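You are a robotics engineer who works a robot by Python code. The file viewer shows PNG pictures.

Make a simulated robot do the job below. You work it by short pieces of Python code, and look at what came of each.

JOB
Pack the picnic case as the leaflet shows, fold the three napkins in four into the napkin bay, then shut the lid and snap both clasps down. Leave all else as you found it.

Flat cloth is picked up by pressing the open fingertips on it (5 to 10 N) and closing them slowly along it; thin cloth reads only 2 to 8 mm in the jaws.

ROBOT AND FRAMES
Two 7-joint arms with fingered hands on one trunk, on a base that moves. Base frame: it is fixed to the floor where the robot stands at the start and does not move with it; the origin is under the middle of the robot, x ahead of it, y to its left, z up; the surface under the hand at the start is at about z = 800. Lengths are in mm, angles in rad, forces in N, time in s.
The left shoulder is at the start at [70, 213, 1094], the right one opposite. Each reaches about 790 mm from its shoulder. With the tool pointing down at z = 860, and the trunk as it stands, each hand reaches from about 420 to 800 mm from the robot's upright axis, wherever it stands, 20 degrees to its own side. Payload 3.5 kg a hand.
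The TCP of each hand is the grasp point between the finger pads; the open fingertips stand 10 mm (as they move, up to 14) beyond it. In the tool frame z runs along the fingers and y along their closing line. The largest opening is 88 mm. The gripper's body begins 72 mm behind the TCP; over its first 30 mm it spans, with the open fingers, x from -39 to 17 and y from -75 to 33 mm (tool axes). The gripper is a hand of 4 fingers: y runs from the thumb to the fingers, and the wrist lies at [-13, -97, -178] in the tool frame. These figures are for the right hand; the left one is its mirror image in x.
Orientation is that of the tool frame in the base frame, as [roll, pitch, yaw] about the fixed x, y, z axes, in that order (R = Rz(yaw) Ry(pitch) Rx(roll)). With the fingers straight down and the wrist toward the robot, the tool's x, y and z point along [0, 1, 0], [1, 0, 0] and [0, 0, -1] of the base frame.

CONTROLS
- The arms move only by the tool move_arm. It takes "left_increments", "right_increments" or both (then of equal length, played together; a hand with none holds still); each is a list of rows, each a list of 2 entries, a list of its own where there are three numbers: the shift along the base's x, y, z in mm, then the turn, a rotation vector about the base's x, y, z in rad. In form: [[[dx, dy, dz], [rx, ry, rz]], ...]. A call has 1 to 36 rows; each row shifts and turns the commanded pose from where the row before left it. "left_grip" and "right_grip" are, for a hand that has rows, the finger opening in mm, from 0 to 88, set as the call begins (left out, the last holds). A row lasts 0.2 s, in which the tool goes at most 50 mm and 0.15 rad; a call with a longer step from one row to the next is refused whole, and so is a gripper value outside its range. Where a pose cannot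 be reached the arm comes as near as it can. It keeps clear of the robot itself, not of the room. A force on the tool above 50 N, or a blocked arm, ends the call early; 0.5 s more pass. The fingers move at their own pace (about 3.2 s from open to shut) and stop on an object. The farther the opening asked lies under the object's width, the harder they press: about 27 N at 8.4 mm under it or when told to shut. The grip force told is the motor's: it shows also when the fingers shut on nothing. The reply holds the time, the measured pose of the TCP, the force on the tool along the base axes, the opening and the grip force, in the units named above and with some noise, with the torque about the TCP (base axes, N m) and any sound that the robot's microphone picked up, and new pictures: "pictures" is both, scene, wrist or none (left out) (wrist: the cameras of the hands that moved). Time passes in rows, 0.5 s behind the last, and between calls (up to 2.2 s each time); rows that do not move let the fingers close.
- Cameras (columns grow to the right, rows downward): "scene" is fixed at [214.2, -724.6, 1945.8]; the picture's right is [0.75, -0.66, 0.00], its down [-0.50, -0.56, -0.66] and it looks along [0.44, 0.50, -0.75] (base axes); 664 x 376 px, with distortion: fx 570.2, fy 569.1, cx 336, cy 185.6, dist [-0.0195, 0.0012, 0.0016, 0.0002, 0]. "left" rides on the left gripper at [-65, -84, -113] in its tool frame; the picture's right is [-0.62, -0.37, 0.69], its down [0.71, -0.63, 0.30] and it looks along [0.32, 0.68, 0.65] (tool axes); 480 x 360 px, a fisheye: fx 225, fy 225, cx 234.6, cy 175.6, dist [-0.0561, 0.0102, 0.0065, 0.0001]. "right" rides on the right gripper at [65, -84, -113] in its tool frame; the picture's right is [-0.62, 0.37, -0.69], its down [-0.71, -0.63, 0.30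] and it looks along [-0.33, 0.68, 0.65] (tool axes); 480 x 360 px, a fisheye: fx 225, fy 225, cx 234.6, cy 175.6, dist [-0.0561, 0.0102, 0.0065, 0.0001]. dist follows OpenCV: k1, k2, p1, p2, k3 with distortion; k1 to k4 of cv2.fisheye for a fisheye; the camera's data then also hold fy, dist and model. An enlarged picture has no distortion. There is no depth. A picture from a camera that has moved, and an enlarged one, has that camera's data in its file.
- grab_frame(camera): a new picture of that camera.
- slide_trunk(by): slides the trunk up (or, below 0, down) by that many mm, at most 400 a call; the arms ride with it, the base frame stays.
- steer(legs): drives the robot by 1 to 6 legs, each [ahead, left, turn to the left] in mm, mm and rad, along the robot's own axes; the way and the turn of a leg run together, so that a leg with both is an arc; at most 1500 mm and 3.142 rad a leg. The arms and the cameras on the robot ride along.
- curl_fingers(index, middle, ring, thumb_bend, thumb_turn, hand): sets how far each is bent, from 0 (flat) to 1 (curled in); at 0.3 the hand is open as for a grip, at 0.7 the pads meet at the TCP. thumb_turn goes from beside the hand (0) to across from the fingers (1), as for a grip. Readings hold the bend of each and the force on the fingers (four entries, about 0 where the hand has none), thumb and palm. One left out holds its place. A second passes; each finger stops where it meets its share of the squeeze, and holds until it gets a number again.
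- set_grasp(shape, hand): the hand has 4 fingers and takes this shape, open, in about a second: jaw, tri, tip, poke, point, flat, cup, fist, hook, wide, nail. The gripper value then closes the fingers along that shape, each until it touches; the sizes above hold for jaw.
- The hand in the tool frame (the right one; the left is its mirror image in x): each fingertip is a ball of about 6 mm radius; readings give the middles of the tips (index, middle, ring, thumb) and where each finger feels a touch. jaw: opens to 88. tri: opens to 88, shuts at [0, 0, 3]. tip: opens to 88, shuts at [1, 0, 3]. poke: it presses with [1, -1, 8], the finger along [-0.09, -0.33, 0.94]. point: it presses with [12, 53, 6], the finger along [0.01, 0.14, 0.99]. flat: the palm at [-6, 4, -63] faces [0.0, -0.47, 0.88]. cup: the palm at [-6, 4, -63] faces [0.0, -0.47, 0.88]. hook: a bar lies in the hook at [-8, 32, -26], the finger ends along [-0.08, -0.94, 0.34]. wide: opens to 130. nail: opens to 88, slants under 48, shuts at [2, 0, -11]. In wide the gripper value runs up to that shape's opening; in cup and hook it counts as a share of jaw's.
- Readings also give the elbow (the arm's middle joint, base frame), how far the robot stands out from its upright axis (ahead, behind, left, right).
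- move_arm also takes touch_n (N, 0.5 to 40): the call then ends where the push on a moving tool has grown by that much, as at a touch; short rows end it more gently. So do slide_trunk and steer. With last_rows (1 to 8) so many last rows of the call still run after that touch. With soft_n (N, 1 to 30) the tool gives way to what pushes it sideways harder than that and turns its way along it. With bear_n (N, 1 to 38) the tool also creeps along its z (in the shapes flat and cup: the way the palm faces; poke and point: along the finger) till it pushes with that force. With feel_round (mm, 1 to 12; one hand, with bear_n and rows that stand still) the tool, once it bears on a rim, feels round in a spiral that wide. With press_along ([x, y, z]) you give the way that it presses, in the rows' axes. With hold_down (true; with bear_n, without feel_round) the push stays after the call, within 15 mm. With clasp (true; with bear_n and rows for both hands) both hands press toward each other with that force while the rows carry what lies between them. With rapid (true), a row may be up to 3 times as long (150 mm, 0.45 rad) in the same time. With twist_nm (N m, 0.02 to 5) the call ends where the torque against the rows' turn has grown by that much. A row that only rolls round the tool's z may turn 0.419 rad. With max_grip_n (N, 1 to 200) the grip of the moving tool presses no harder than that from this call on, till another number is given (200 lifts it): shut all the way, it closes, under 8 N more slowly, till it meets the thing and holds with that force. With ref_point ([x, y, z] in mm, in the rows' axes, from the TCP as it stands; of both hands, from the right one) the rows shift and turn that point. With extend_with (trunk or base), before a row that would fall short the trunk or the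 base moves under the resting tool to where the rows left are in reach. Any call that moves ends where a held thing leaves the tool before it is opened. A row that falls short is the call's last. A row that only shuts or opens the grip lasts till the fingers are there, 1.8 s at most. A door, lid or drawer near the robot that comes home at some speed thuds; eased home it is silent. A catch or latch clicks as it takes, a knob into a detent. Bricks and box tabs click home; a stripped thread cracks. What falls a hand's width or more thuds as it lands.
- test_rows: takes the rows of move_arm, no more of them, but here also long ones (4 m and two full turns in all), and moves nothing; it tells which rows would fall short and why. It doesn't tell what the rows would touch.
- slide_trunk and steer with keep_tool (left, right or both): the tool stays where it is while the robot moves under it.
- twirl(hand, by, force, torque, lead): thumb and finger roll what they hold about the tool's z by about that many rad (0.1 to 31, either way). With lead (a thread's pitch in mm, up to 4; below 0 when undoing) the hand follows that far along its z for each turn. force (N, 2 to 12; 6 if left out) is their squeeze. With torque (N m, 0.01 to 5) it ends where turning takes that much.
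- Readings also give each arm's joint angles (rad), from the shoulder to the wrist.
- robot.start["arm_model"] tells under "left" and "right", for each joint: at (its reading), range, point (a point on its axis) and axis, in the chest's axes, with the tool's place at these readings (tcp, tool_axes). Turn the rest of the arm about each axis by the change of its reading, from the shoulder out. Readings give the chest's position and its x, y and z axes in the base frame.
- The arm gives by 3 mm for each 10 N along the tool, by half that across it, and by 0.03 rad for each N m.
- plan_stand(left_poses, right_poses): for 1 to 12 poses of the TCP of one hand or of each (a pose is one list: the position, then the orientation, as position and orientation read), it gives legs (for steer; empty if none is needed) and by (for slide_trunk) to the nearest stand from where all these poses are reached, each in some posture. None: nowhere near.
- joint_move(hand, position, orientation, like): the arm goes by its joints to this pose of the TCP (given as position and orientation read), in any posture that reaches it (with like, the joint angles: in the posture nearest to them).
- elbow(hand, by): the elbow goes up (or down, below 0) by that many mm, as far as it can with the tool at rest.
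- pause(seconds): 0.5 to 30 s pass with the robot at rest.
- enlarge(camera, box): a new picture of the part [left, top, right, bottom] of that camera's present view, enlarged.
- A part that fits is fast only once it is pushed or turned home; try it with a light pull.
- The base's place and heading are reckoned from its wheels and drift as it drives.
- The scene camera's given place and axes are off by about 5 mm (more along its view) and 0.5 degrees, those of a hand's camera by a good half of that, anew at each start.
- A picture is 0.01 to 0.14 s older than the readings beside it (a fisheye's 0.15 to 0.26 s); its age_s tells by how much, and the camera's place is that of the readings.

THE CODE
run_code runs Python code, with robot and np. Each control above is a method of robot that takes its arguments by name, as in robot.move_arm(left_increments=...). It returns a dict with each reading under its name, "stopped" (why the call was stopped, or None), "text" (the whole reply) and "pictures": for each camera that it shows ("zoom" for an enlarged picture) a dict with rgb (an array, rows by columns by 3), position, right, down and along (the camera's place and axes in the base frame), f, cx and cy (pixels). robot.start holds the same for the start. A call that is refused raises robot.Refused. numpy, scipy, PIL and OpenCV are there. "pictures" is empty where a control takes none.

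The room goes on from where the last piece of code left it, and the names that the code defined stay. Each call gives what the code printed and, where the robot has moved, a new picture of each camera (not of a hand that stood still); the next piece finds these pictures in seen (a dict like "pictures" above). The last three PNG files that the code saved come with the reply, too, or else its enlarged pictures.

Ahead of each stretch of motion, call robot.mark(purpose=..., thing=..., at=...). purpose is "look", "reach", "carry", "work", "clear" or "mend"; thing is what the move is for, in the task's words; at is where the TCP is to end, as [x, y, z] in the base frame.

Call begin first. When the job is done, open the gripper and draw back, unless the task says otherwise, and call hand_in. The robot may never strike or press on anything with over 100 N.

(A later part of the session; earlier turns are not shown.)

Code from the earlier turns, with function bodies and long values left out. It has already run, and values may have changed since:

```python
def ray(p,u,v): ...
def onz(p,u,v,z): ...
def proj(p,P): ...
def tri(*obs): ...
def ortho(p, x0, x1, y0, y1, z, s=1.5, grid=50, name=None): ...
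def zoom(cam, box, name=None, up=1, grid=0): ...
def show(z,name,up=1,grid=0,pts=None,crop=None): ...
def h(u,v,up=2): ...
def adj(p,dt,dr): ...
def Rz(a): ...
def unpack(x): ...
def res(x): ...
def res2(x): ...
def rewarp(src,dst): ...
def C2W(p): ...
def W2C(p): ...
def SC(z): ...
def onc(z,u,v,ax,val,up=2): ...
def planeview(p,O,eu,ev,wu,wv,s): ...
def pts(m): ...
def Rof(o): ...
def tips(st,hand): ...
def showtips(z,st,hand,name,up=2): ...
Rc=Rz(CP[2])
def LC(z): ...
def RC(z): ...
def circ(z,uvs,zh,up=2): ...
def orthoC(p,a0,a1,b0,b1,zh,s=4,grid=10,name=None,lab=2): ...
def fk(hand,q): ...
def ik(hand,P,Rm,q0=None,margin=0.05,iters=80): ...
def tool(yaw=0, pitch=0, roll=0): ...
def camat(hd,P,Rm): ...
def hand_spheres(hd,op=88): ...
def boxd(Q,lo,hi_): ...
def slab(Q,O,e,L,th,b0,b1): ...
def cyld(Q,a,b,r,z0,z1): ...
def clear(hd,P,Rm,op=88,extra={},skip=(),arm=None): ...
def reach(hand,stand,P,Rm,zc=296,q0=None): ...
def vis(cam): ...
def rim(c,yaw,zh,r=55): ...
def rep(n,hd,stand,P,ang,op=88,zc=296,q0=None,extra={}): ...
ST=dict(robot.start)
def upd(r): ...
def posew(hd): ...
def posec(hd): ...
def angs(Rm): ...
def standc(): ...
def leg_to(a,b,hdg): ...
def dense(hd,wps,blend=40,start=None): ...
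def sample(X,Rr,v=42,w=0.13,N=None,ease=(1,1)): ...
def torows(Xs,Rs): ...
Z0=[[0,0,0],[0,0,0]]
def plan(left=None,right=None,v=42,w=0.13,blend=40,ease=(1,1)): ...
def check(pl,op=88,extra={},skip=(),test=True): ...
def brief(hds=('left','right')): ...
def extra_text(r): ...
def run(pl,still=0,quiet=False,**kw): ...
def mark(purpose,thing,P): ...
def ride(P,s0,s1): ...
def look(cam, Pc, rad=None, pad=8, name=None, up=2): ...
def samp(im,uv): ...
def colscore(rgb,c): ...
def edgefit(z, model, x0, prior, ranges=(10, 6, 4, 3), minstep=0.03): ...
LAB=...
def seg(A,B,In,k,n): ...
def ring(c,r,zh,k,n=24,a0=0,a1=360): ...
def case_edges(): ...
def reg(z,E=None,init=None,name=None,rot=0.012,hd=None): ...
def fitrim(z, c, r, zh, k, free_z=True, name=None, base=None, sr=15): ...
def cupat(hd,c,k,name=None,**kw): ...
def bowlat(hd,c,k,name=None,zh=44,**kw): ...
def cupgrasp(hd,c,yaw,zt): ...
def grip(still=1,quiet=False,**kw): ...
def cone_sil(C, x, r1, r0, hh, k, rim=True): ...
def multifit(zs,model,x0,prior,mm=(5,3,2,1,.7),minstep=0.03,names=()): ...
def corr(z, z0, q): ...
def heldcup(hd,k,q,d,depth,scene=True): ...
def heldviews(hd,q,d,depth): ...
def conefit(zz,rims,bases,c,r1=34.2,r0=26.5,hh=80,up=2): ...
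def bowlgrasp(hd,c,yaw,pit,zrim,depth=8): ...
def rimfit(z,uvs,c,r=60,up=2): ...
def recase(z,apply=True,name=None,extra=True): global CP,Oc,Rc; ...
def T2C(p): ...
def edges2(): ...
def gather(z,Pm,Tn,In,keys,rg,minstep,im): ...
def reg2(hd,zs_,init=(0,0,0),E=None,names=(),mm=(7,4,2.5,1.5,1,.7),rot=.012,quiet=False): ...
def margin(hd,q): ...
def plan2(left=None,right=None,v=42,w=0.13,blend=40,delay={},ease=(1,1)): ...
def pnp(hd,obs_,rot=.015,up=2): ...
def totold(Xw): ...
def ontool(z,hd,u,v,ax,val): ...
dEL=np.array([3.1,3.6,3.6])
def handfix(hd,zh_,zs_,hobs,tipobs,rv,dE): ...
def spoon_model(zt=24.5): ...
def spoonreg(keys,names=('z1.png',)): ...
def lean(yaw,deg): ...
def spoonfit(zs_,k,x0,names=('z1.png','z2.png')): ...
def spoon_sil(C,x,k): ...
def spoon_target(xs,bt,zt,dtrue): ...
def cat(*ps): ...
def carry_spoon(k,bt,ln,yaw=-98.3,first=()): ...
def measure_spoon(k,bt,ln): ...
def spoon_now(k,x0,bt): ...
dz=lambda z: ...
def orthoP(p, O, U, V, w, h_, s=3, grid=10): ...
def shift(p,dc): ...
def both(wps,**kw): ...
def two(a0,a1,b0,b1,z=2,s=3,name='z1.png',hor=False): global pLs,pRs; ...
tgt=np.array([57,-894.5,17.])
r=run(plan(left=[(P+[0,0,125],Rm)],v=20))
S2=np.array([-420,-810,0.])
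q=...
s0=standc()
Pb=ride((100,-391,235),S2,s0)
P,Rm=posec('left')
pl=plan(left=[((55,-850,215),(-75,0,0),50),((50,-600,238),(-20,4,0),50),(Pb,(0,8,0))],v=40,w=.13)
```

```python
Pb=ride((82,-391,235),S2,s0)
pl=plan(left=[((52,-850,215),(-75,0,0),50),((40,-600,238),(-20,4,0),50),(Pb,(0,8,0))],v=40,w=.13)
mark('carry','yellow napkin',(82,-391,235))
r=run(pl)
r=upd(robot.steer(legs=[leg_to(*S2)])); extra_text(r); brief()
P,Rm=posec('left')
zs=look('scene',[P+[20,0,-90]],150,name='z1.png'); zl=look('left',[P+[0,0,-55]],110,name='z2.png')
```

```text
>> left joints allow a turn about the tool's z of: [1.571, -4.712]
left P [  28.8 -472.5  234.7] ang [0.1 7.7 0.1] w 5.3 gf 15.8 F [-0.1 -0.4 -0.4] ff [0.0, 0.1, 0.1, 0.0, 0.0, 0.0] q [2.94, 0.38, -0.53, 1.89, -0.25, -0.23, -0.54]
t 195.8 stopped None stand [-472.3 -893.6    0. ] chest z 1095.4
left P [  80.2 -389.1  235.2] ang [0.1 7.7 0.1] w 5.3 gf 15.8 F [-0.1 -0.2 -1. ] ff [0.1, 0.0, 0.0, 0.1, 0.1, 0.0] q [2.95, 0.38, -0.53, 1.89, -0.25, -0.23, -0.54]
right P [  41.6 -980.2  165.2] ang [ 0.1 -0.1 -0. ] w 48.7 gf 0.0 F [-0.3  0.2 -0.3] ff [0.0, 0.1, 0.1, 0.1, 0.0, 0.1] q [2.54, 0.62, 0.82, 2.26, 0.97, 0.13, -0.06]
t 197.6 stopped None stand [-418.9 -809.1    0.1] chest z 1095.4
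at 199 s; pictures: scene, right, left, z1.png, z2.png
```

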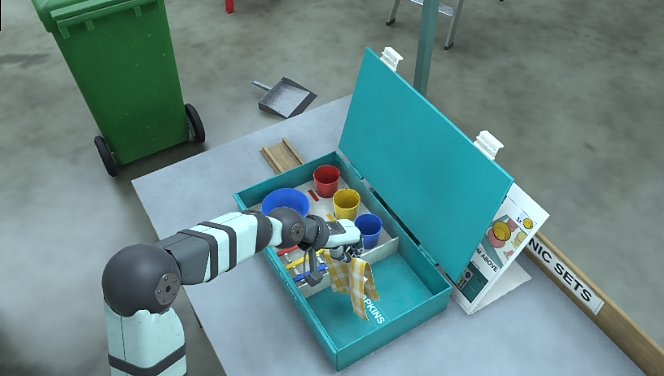

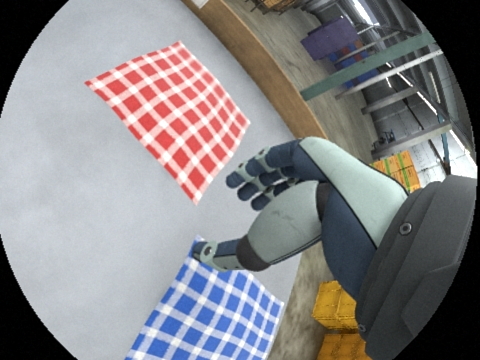

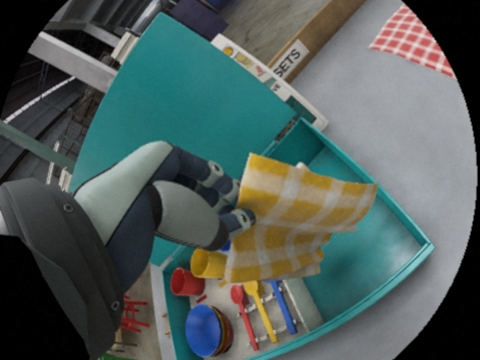

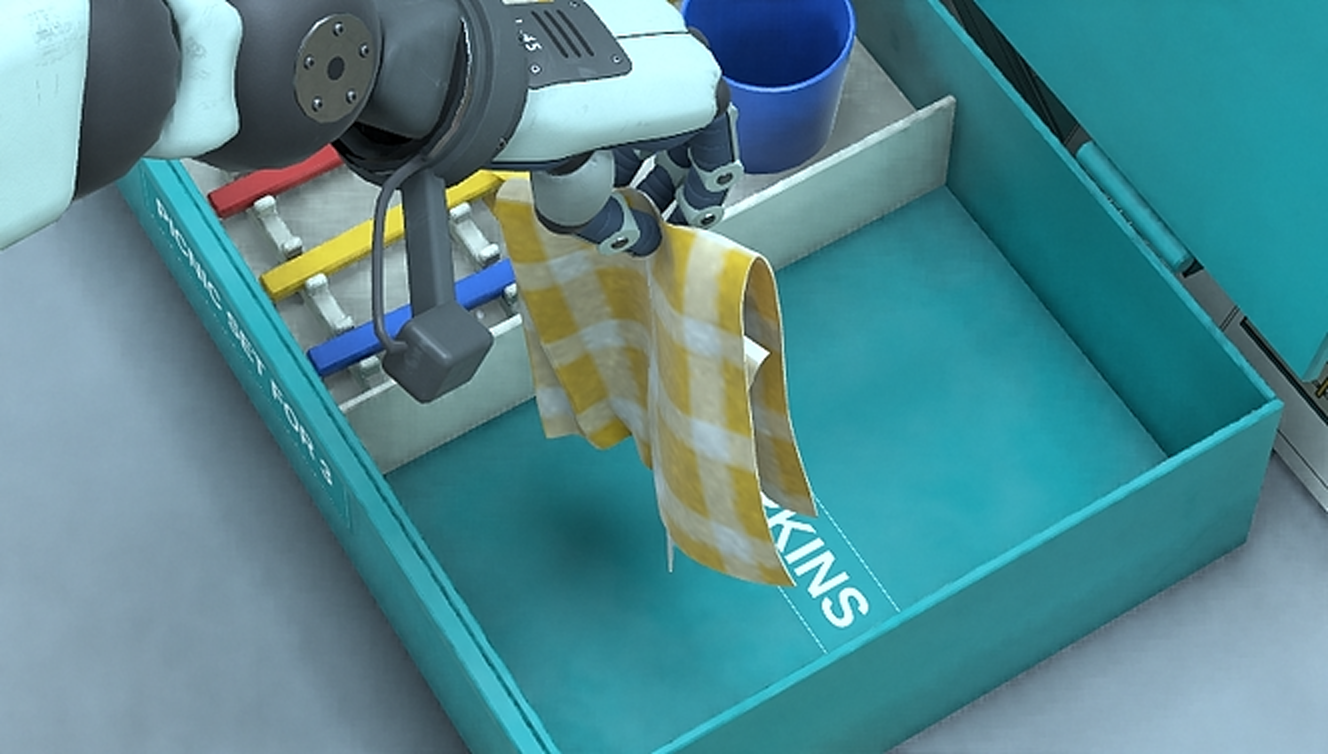

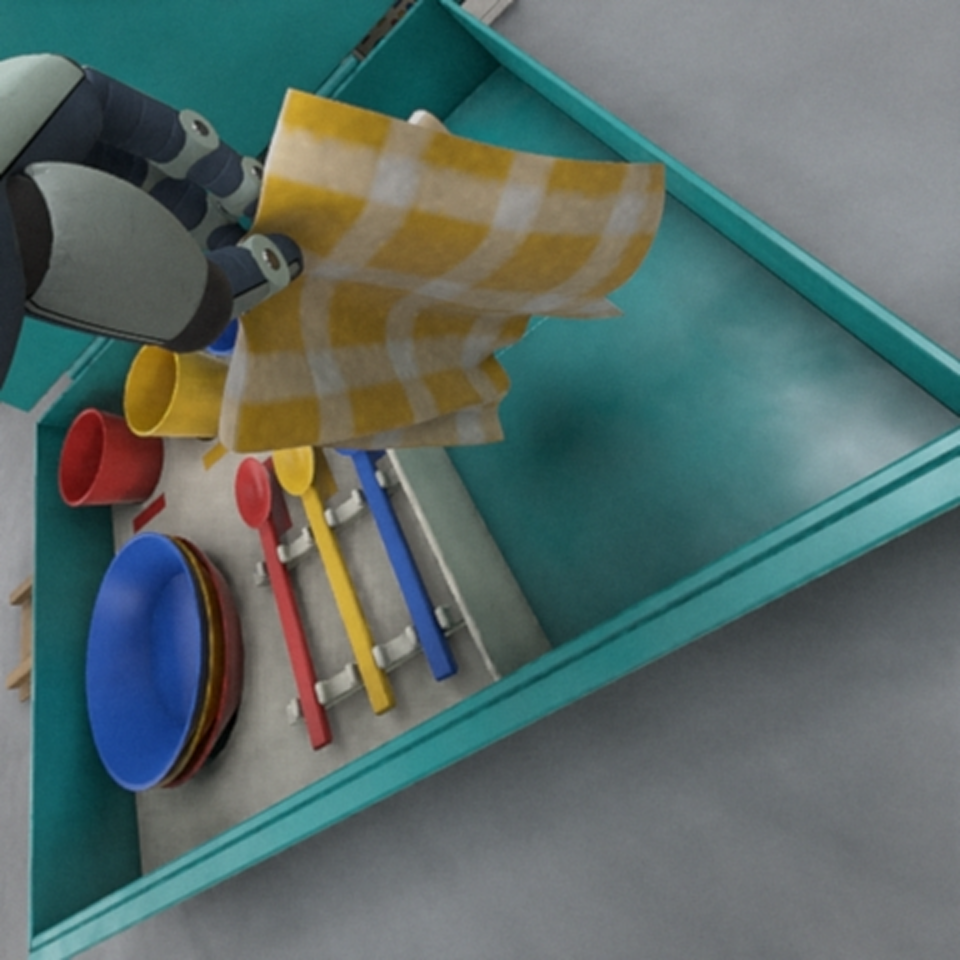

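```python
zs=look('scene',[P+[5,-5,-50]],85,name='z1.png')
zr=look('right',[P+[0,0,-55]],90,name='z2.png')
zz=[look('left',[(110,-170,27),(195,-200,27),(195,-266,27),(110,-278,27),(20,-270,27),(20,-100,27),(200,-60,27)],pad=3),look('left',[(0,-487,95),(286,-487,95),(0,-380,95)],pad=6)]
show(zz[0],'z3.png',2,pts=C2W([e[0] for e in edges2()]))
```

```text
at 199 s; pictures: z1.png, z2.png, z3.png
```

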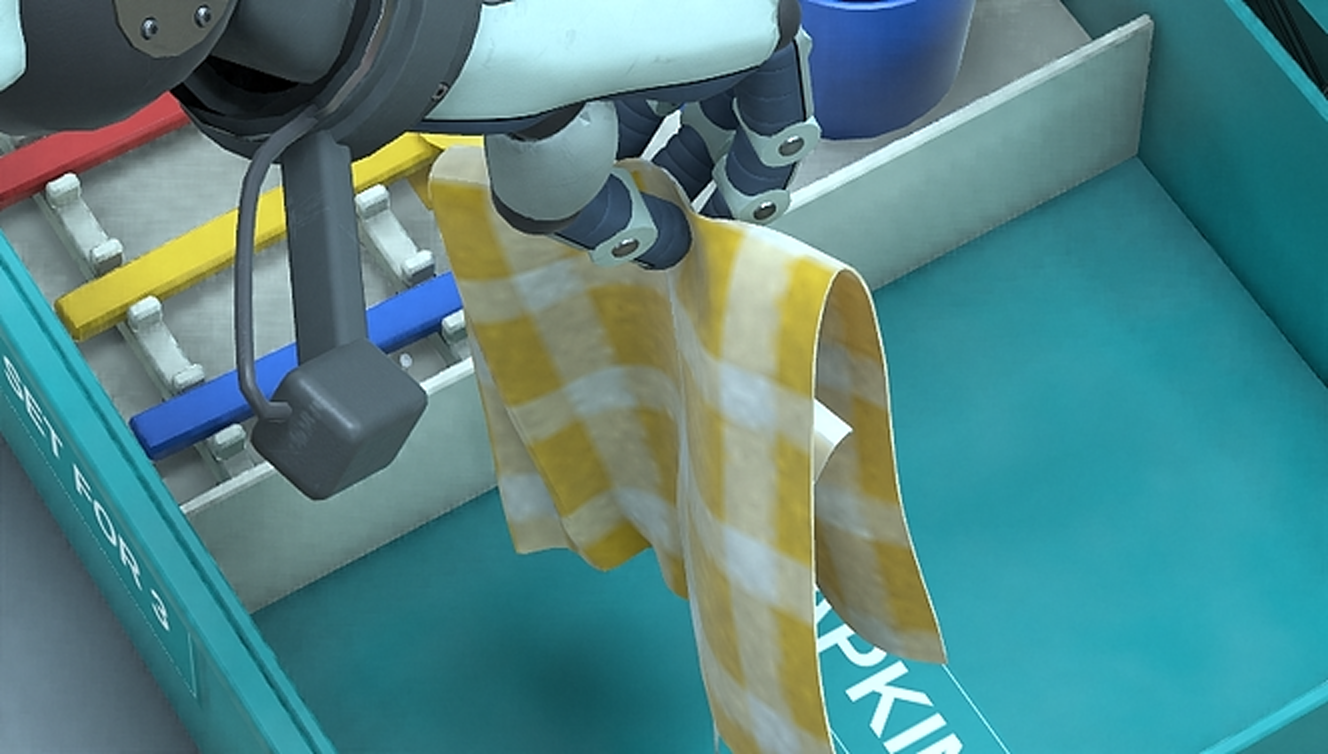

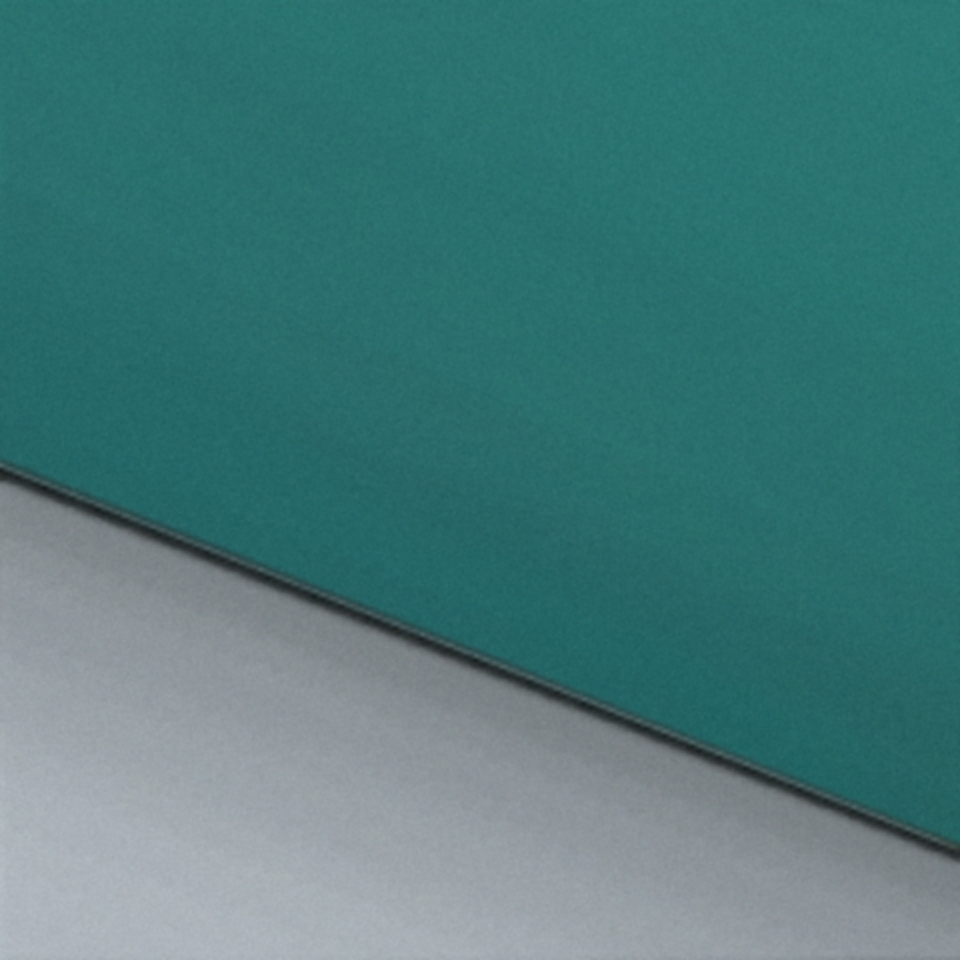

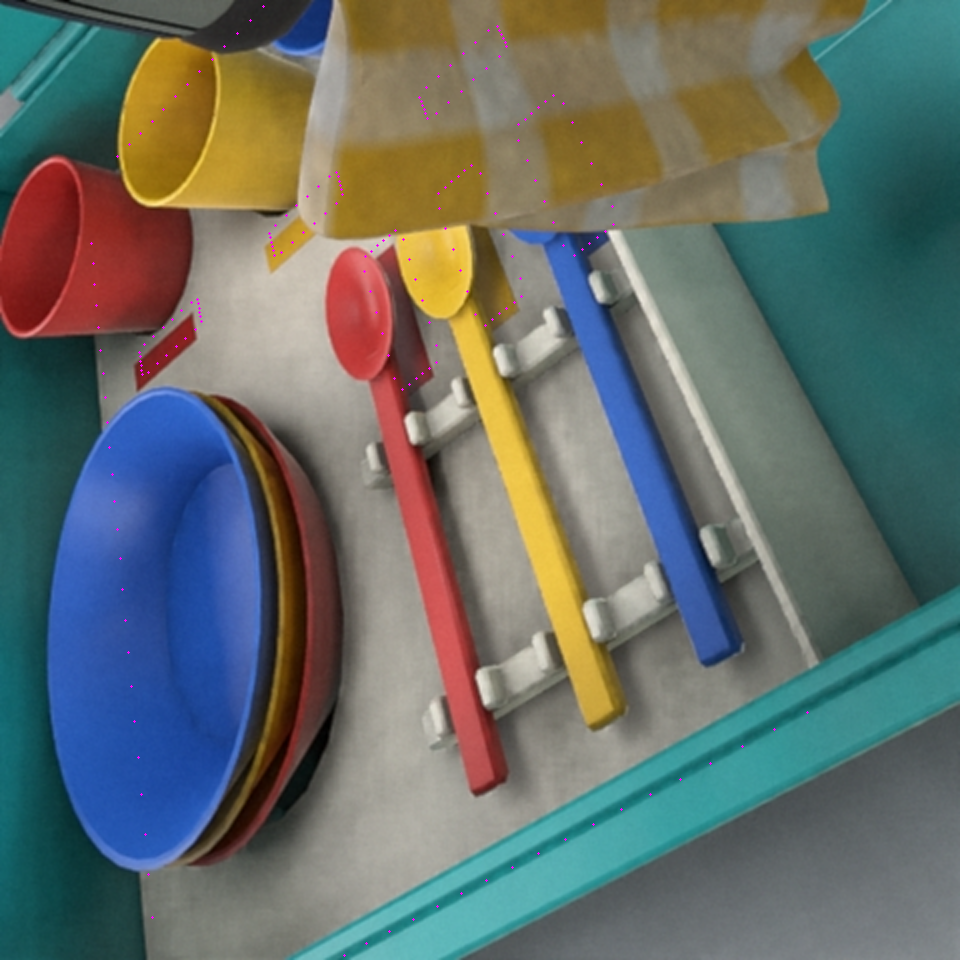

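```python
print(LAB)
z0=zz[0]
obs=[(z0,(LAB[0][1],LAB[0][4],27),(0,0))]
show(z0,'z3.png',2)
for k,a0,a1,b0,b1 in LAB: print(k,[(a,b,(proj(z0,C2W([(a,b,27)]))[0]*2+.5).round().tolist()) for a in(a0,a1) for b in(b0,b1)])
zs=look('scene',[P+[5,-5,-70]],100,name='z1.png'); zl=look('left',[P+[0,0,-55]],110,name='z2.png')
```

```text
[('r', 182.5, 193.5, -75.6, -31.3), ('y', 182.5, 193.5, -171, -126.8), ('b', 182.5, 193.5, -266.3, -222), ('r', 113.5, 158.3, -193.2, -171.2), ('y', 113.5, 158.3, -235.3, -213.2), ('b', 113.5, 158.3, -277.3, -255.3)]
r [(182.5, -75.6, [201.0, 324.0]), (182.5, -31.3, [142.0, 377.0]), (193.5, -75.6, [197.0, 296.0]), (193.5, -31.3, [139.0, 349.0])]
y [(182.5, -171, [343.0, 196.0]), (182.5, -126.8, [275.0, 258.0]), (193.5, -171, [336.0, 170.0]), (193.5, -126.8, [269.0, 231.0])]
b [(182.5, -266.3, [508.0, 49.0]), (182.5, -222, [428.0, 120.0]), (193.5, -266.3, [496.0, 23.0]), (193.5, -222, [418.0, 94.0])]
r [(113.5, -193.2, [440.0, 359.0]), (113.5, -171.2, [398.0, 392.0]), (158.3, -193.2, [399.0, 227.0]), (158.3, -171.2, [361.0, 259.0])]
y [(113.5, -235.3, [526.0, 292.0]), (113.5, -213.2, [480.0, 328.0]), (158.3, -235.3, [475.0, 161.0]), (158.3, -213.2, [434.0, 196.0])]
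b [(113.5, -277.3, [618.0, 220.0]), (113.5, -255.3, [569.0, 259.0]), (158.3, -277.3, [557.0, 91.0]), (158.3, -255.3, [513.0, 128.0])]
at 199 s; pictures: z3.png, z1.png, z2.png
```

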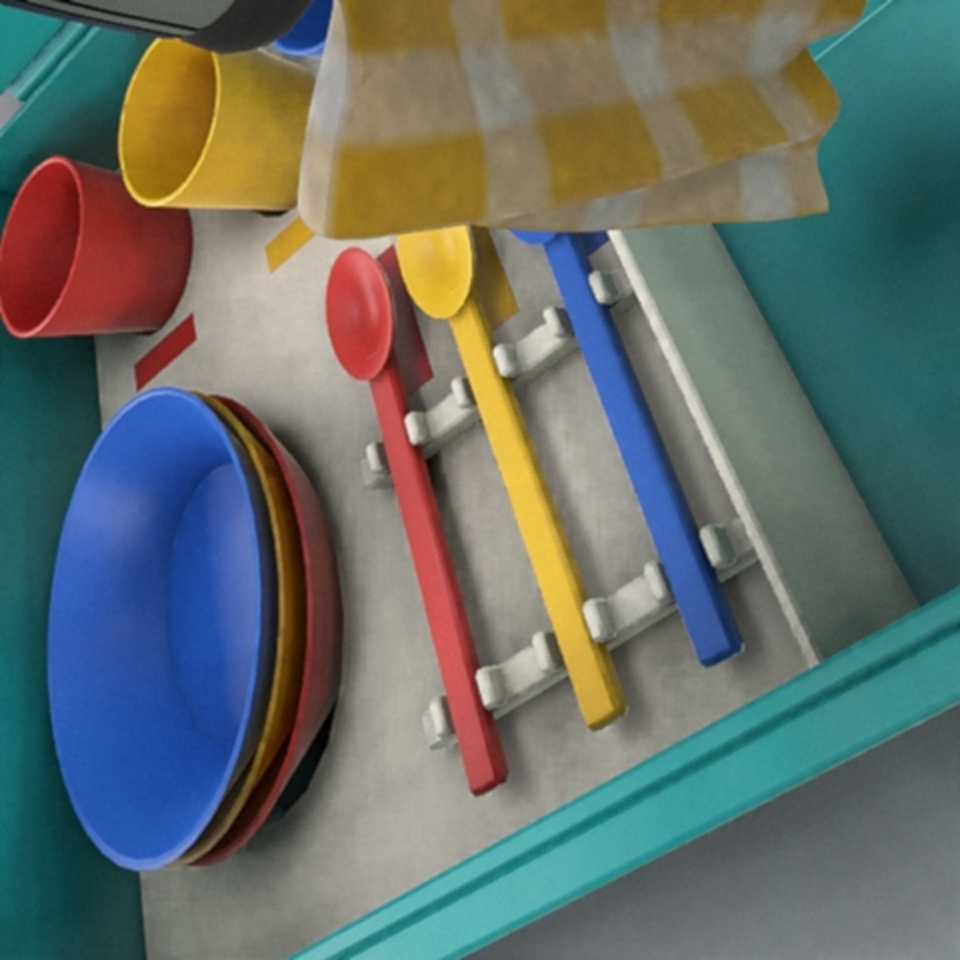

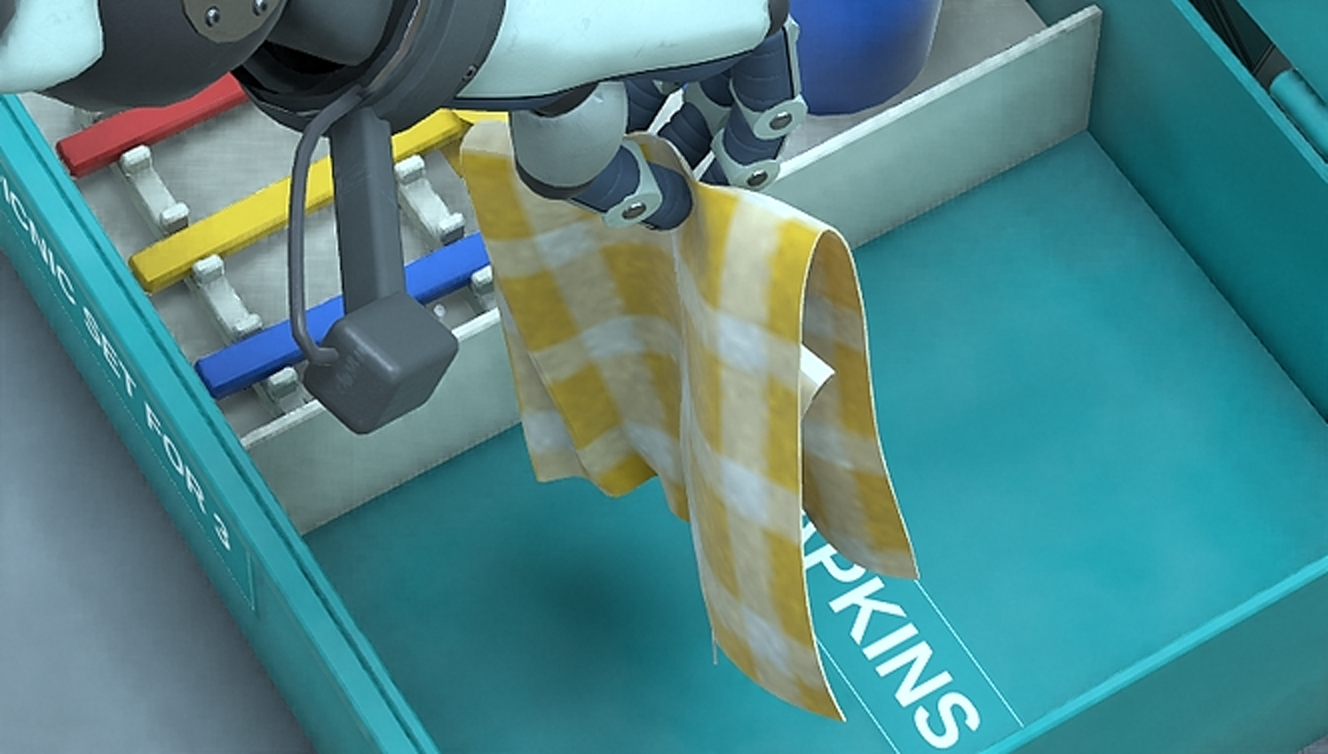

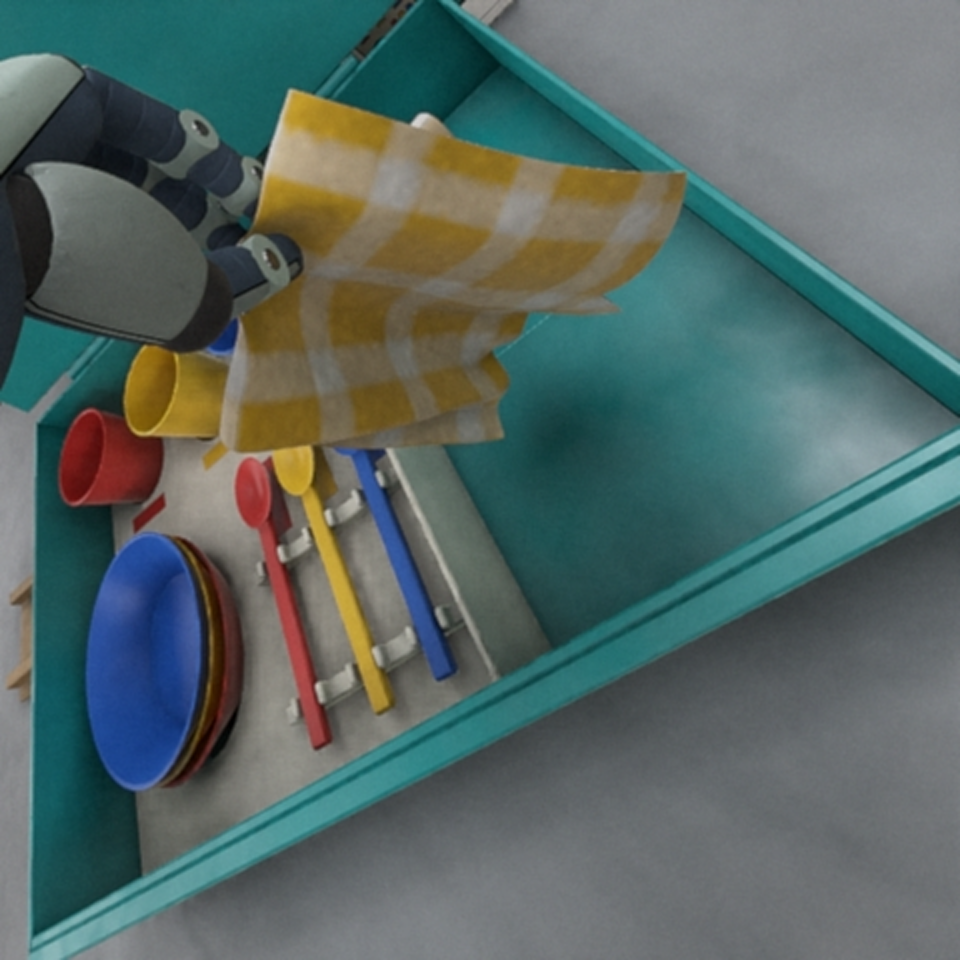

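```python
obs=[(z0,(182.5,-75.6,27),(196,340)),(z0,(182.5,-31.3,27),(137,392)),(z0,(193.5,-75.6,27),(192,313)),(z0,(193.5,-31.3,27),(135,365)),(z0,(182.5,-126.8,27),(271,273)),(z0,(193.5,-126.8,27),(265,246)),(z0,(113.5,-193.2,27),(433,375)),(z0,(113.5,-235.3,27),(519,310)),(zl,(283.6,-484,3),(499,63)),(zl,(283.6,-3,95),(40,424)),(zl,(3,-484,95),(960,416))]
q,dL=pnp('left',obs)
zlq=corr(zl,None,q); print('true TCP',P+dL+Rm@dEL)
for nm,us,ul in[('outer near corner',(845,720),(686,173)),('inner tip',(716,664),(621,309)),('crease1 near end',(538,481),(503,438)),('ridge open end',(826,231),(291,91)),('ridge crease end',(468,128),(232,448)),('inner ridge end',(834,372),(428,116))]:
    X,e=tri((zs,*h(*us)),(zlq,*h(*ul))); print(nm,W2C(X),W2C(X)-(P+dL+Rm@dEL),e)
```

```text
left true-told [-2.4 -8.2  5. ] rot [-0.22, -0.41, -0.35] res [0.7 0.6 0.7 0.3 0.4 0.3 0.3 0.9 0.6 1.1 4.8]
true TCP [  81.9 -394.2  237.1]
outer near corner [  74.5 -483.3  142.7] [ -7.4 -89.1 -94.4] [0.7, 0.7]
inner tip [  69.5 -437.5  104.3] [ -12.4  -43.3 -132.9] [0.3, 0.3]
crease1 near end [  57.1 -374.6  108.9] [ -24.8   19.6 -128.3] [0.5, 0.5]
ridge open end [  98.7 -432.1  256.8] [ 16.8 -37.9  19.6] [0.4, 0.4]
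ridge crease end [  59.5 -341.9  216.2] [-22.3  52.3 -20.9] [0.3, 0.3]
inner ridge end [  91.8 -447.5  223.5] [  9.9 -53.3 -13.6] [2.1, 2.1]
at 199 s; pictures: none, as the robot has not moved
```

```python
dPl=dL+Rm@dEL; print(dPl)
pl=plan(left=[((72,-398,195),(0,8,14),20),((62,-408,148),(0,8,20))],v=22,w=.11)
check(pl,6)
mark('carry','yellow napkin',(62,-408,148))
r=run(pl)
P,Rm=posec('left')
zs=look('scene',[P+[5,-5,-70]],100,name='z1.png'); zl=look('left',[P+[0,0,-55]],110,name='z2.png')
```

```text
[ 1.7 -5.1  2. ]
left rows 6 ikerr 0 [2.71, 0.19, -0.42, 2.17, -0.08, 0.35, -0.54] {'front': (64, 0, 6), 'rightw': (81, 4, 6), 'div': (122, 12, 6), 'table': (138, 0, 6)}
every row is in reach
left fingertips at the last pose, as now bent (base frame): [[631.0, -281.0, 943.0], [632.0, -266.0, 948.0], [629.0, -254.0, 954.0], [621.0, -275.0, 946.0]]
>> left joints allow a turn about the tool's z of: [3.665, -4.189]
left P [  61.4 -408.9  148.1] ang [-0.1  8.2 20. ] w 4.6 gf 15.8 F [ 0.3 -0.1 -0.5] ff [0.0, 0.0, 0.1, 0.1, 0.1, 0.0] q [2.68, 0.1, -0.52, 2.2, -0.21, 0.36, -0.52]
t 201.1 stopped None stand [-418.9 -809.1    0.1] chest z 1095.5
at 202 s; pictures: scene, left, z1.png, z2.png
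```

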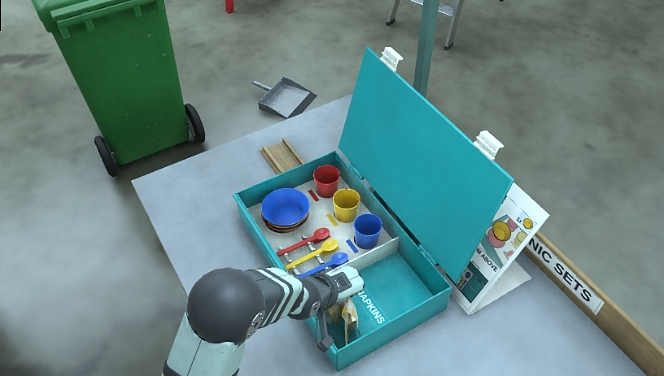

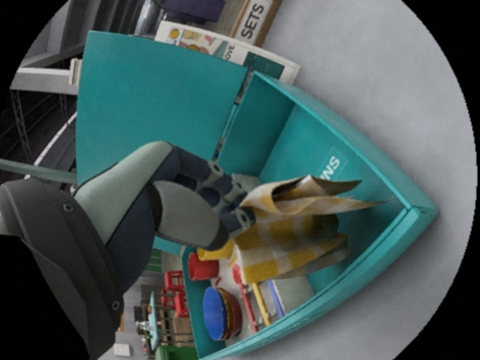

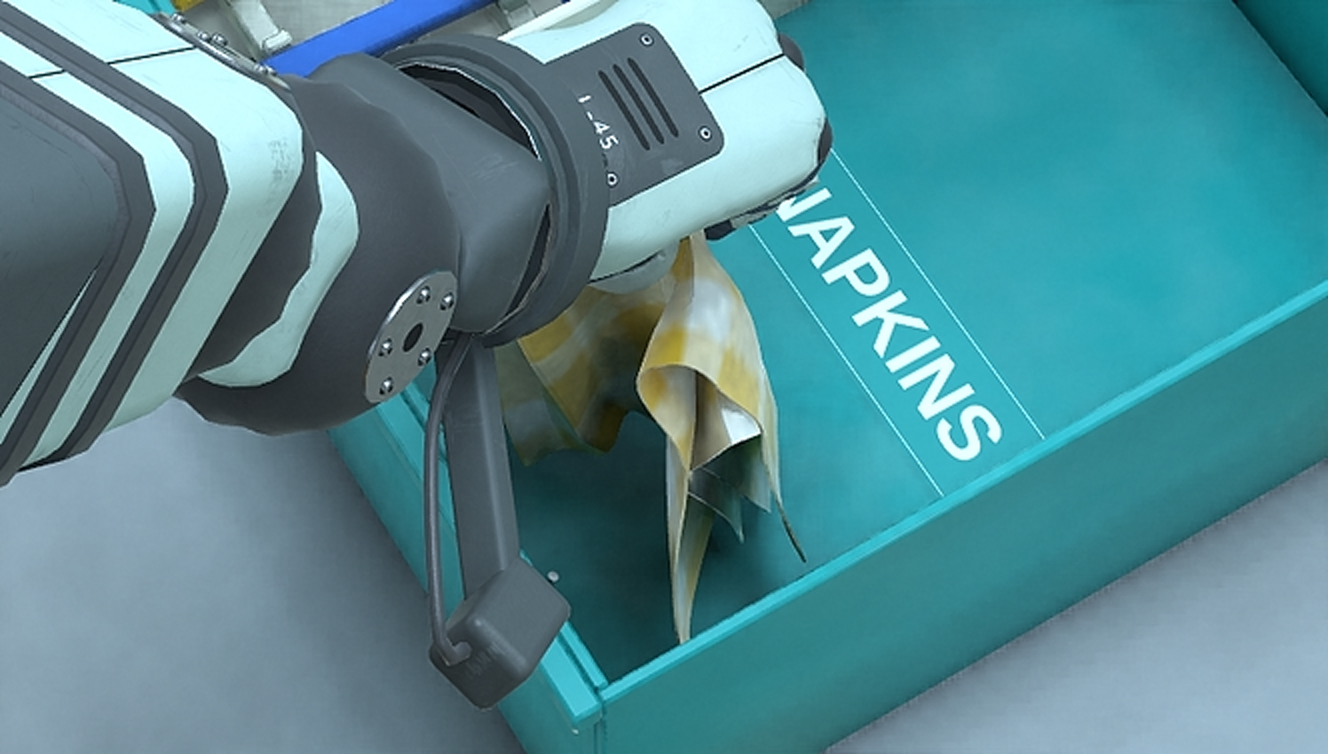

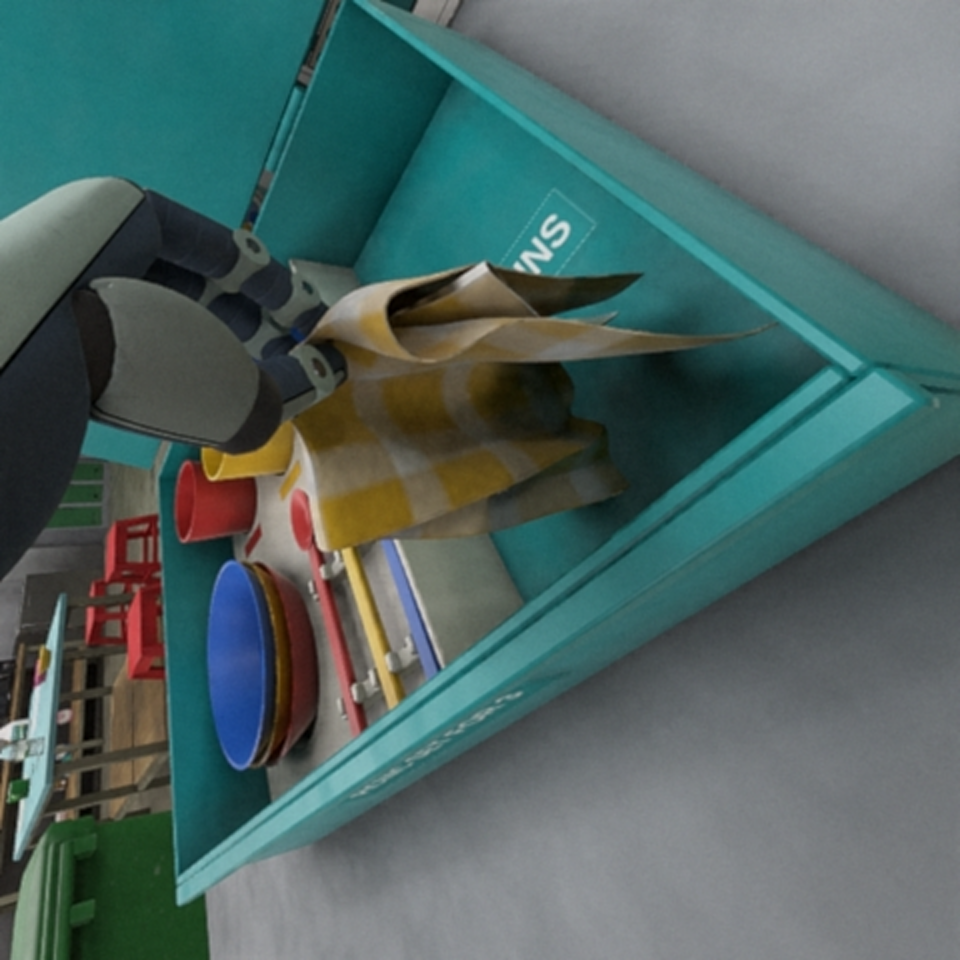

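```python
pl=plan(left=[((66,-406,120),(0,8,20),10),((118,-390,104),(0,8,16),25),((168,-384,76),(0,4,12),25),((203,-384,48),(0,0,9),15),((218,-384,28),(0,-3,8))],v=15,w=.11)
check(pl,6)
mark('carry','yellow napkin',(218,-384,28))
r=run(pl)
P,Rm=posec('left')
zs=look('scene',[(160,-391,20)],130,name='z1.png'); zl=look('left',[(160,-391,10)],110,name='z2.png')
pL=robot.grab_frame(camera='left')['pictures']['left']
orthoC(shift(pL,dL),20,290,-490,-290,10,3,10,'z3.png',lab=5);
```

```text
left rows 16 ikerr 0 [1.98, 0.32, -0.27, 1.11, -0.23, -0.23, -0.29] {'table': (18, 4, 16), 'back': (18, 14, 16), 'rightw': (23, 23, 16), 'lid': (43, 15, 16)}
every row is in reach
left fingertips at the last pose, as now bent (base frame): [[789.0, -286.0, 822.0], [790.0, -271.0, 824.0], [788.0, -257.0, 829.0], [779.0, -279.0, 826.0]]
>> left joints allow a turn about the tool's z of: [0.698, -1.571]
left P [ 219.3 -383.6   27. ] ang [ 0.1 -3.   8.1] w 4.6 gf 15.8 F [-0.2  0.2 -0.2] ff [0.0, 0.0, 0.1, 0.1, 0.0, 0.1] q [2.0, 0.32, -0.28, 1.15, -0.23, -0.22, -0.3]
t 205.8 stopped None stand [-418.9 -809.1    0.1] chest z 1095.4
at 206 s; pictures: scene, left, z1.png, z2.png, z3.png
```

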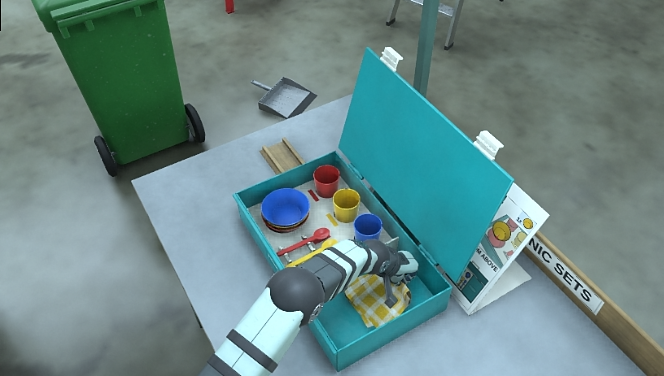

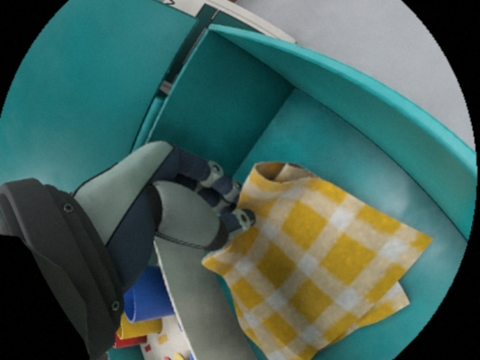

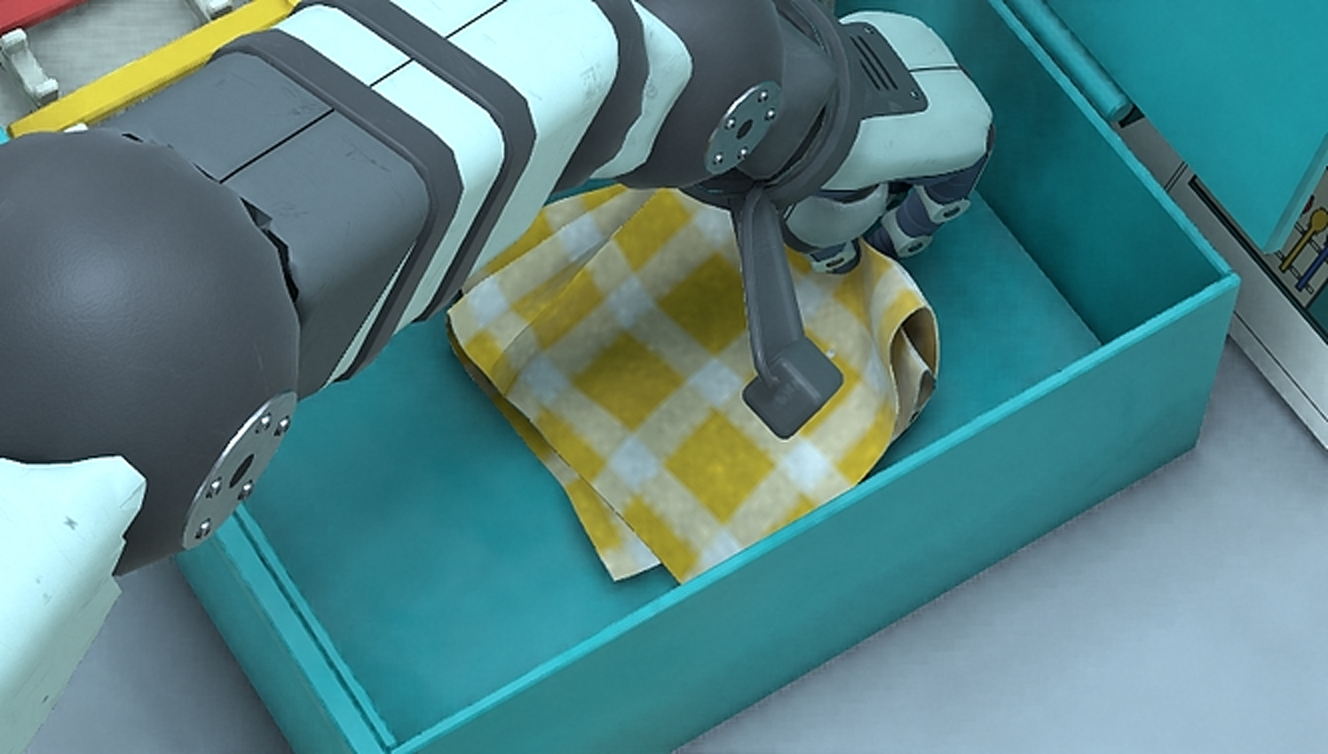

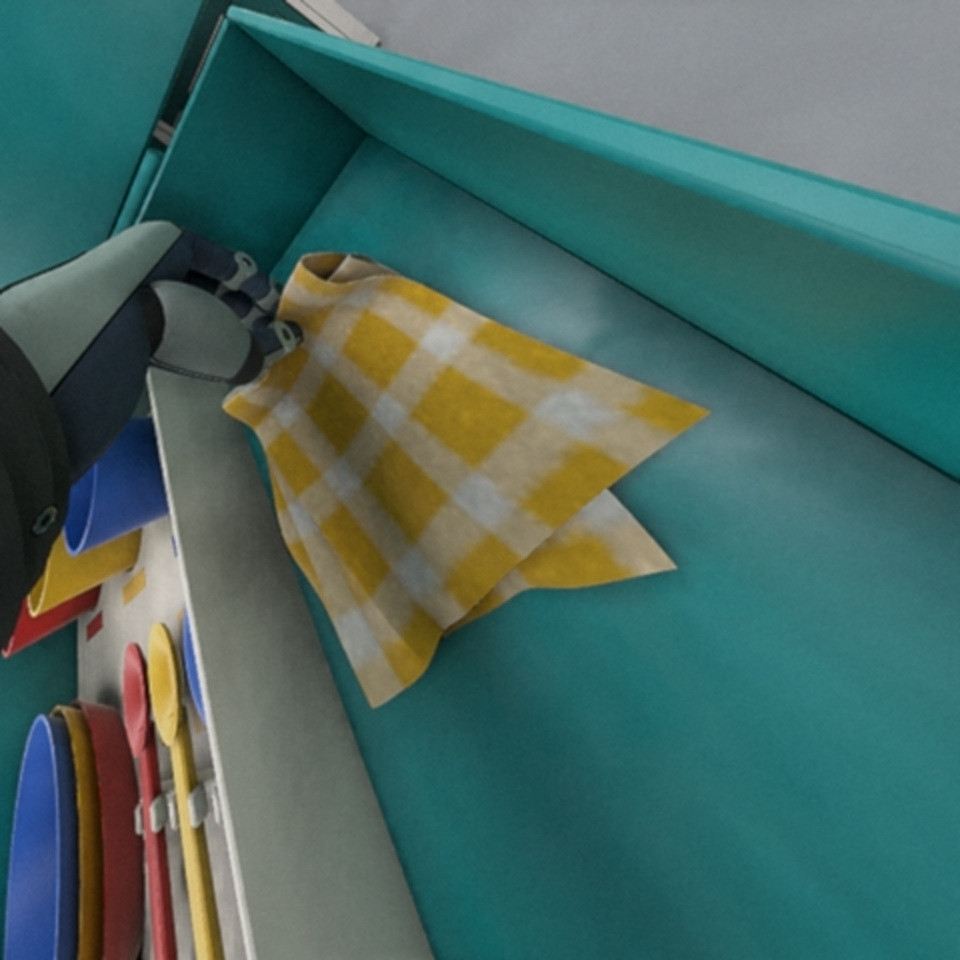

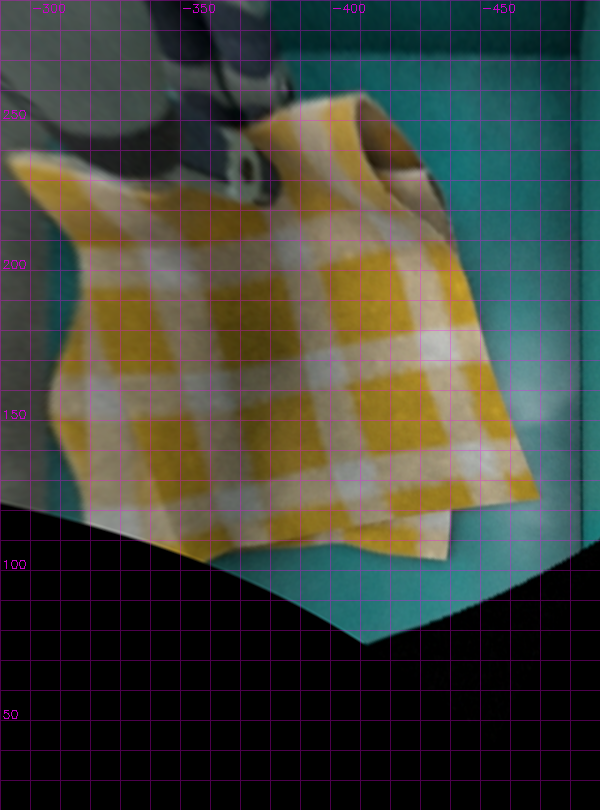

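```python
mark('clear','yellow napkin',P+[0,0,45])
v=lambda a,b,z:[list(Rc@np.array([a,b,z],float)),[0,0,0]]
r=upd(robot.move_arm(left_increments=[Z0,Z0,Z0,v(0,0,1),v(0,0,2),v(0,0,4),v(0,0,10),v(0,0,14),v(0,0,14)],left_grip=28)); extra_text(r); brief(['left'])
zs=look('scene',[(170,-391,20)],120,name='z1.png'); zl=look('left',[(170,-391,10)],100,name='z2.png')
pL=robot.grab_frame(camera='left')['pictures']['left']
orthoC(shift(pL,dL),20,290,-490,-290,12,3,10,'z3.png',lab=5);
```

```text
>> left joints allow a turn about the tool's z of: [0.698, -1.571]
left P [ 218.3 -384.2   72.4] ang [ 0.1 -3.1  8.1] w 27.4 gf 0.0 F [0.2 0.  0. ] ff [0.0, 0.0, 0.1, 0.0, 0.0, 0.0] q [2.11, 0.31, -0.31, 1.19, -0.23, -0.28, -0.3]
t 209.1 stopped None stand [-418.9 -809.1    0.1] chest z 1095.4
at 209 s; pictures: scene, left, z1.png, z2.png, z3.png
```

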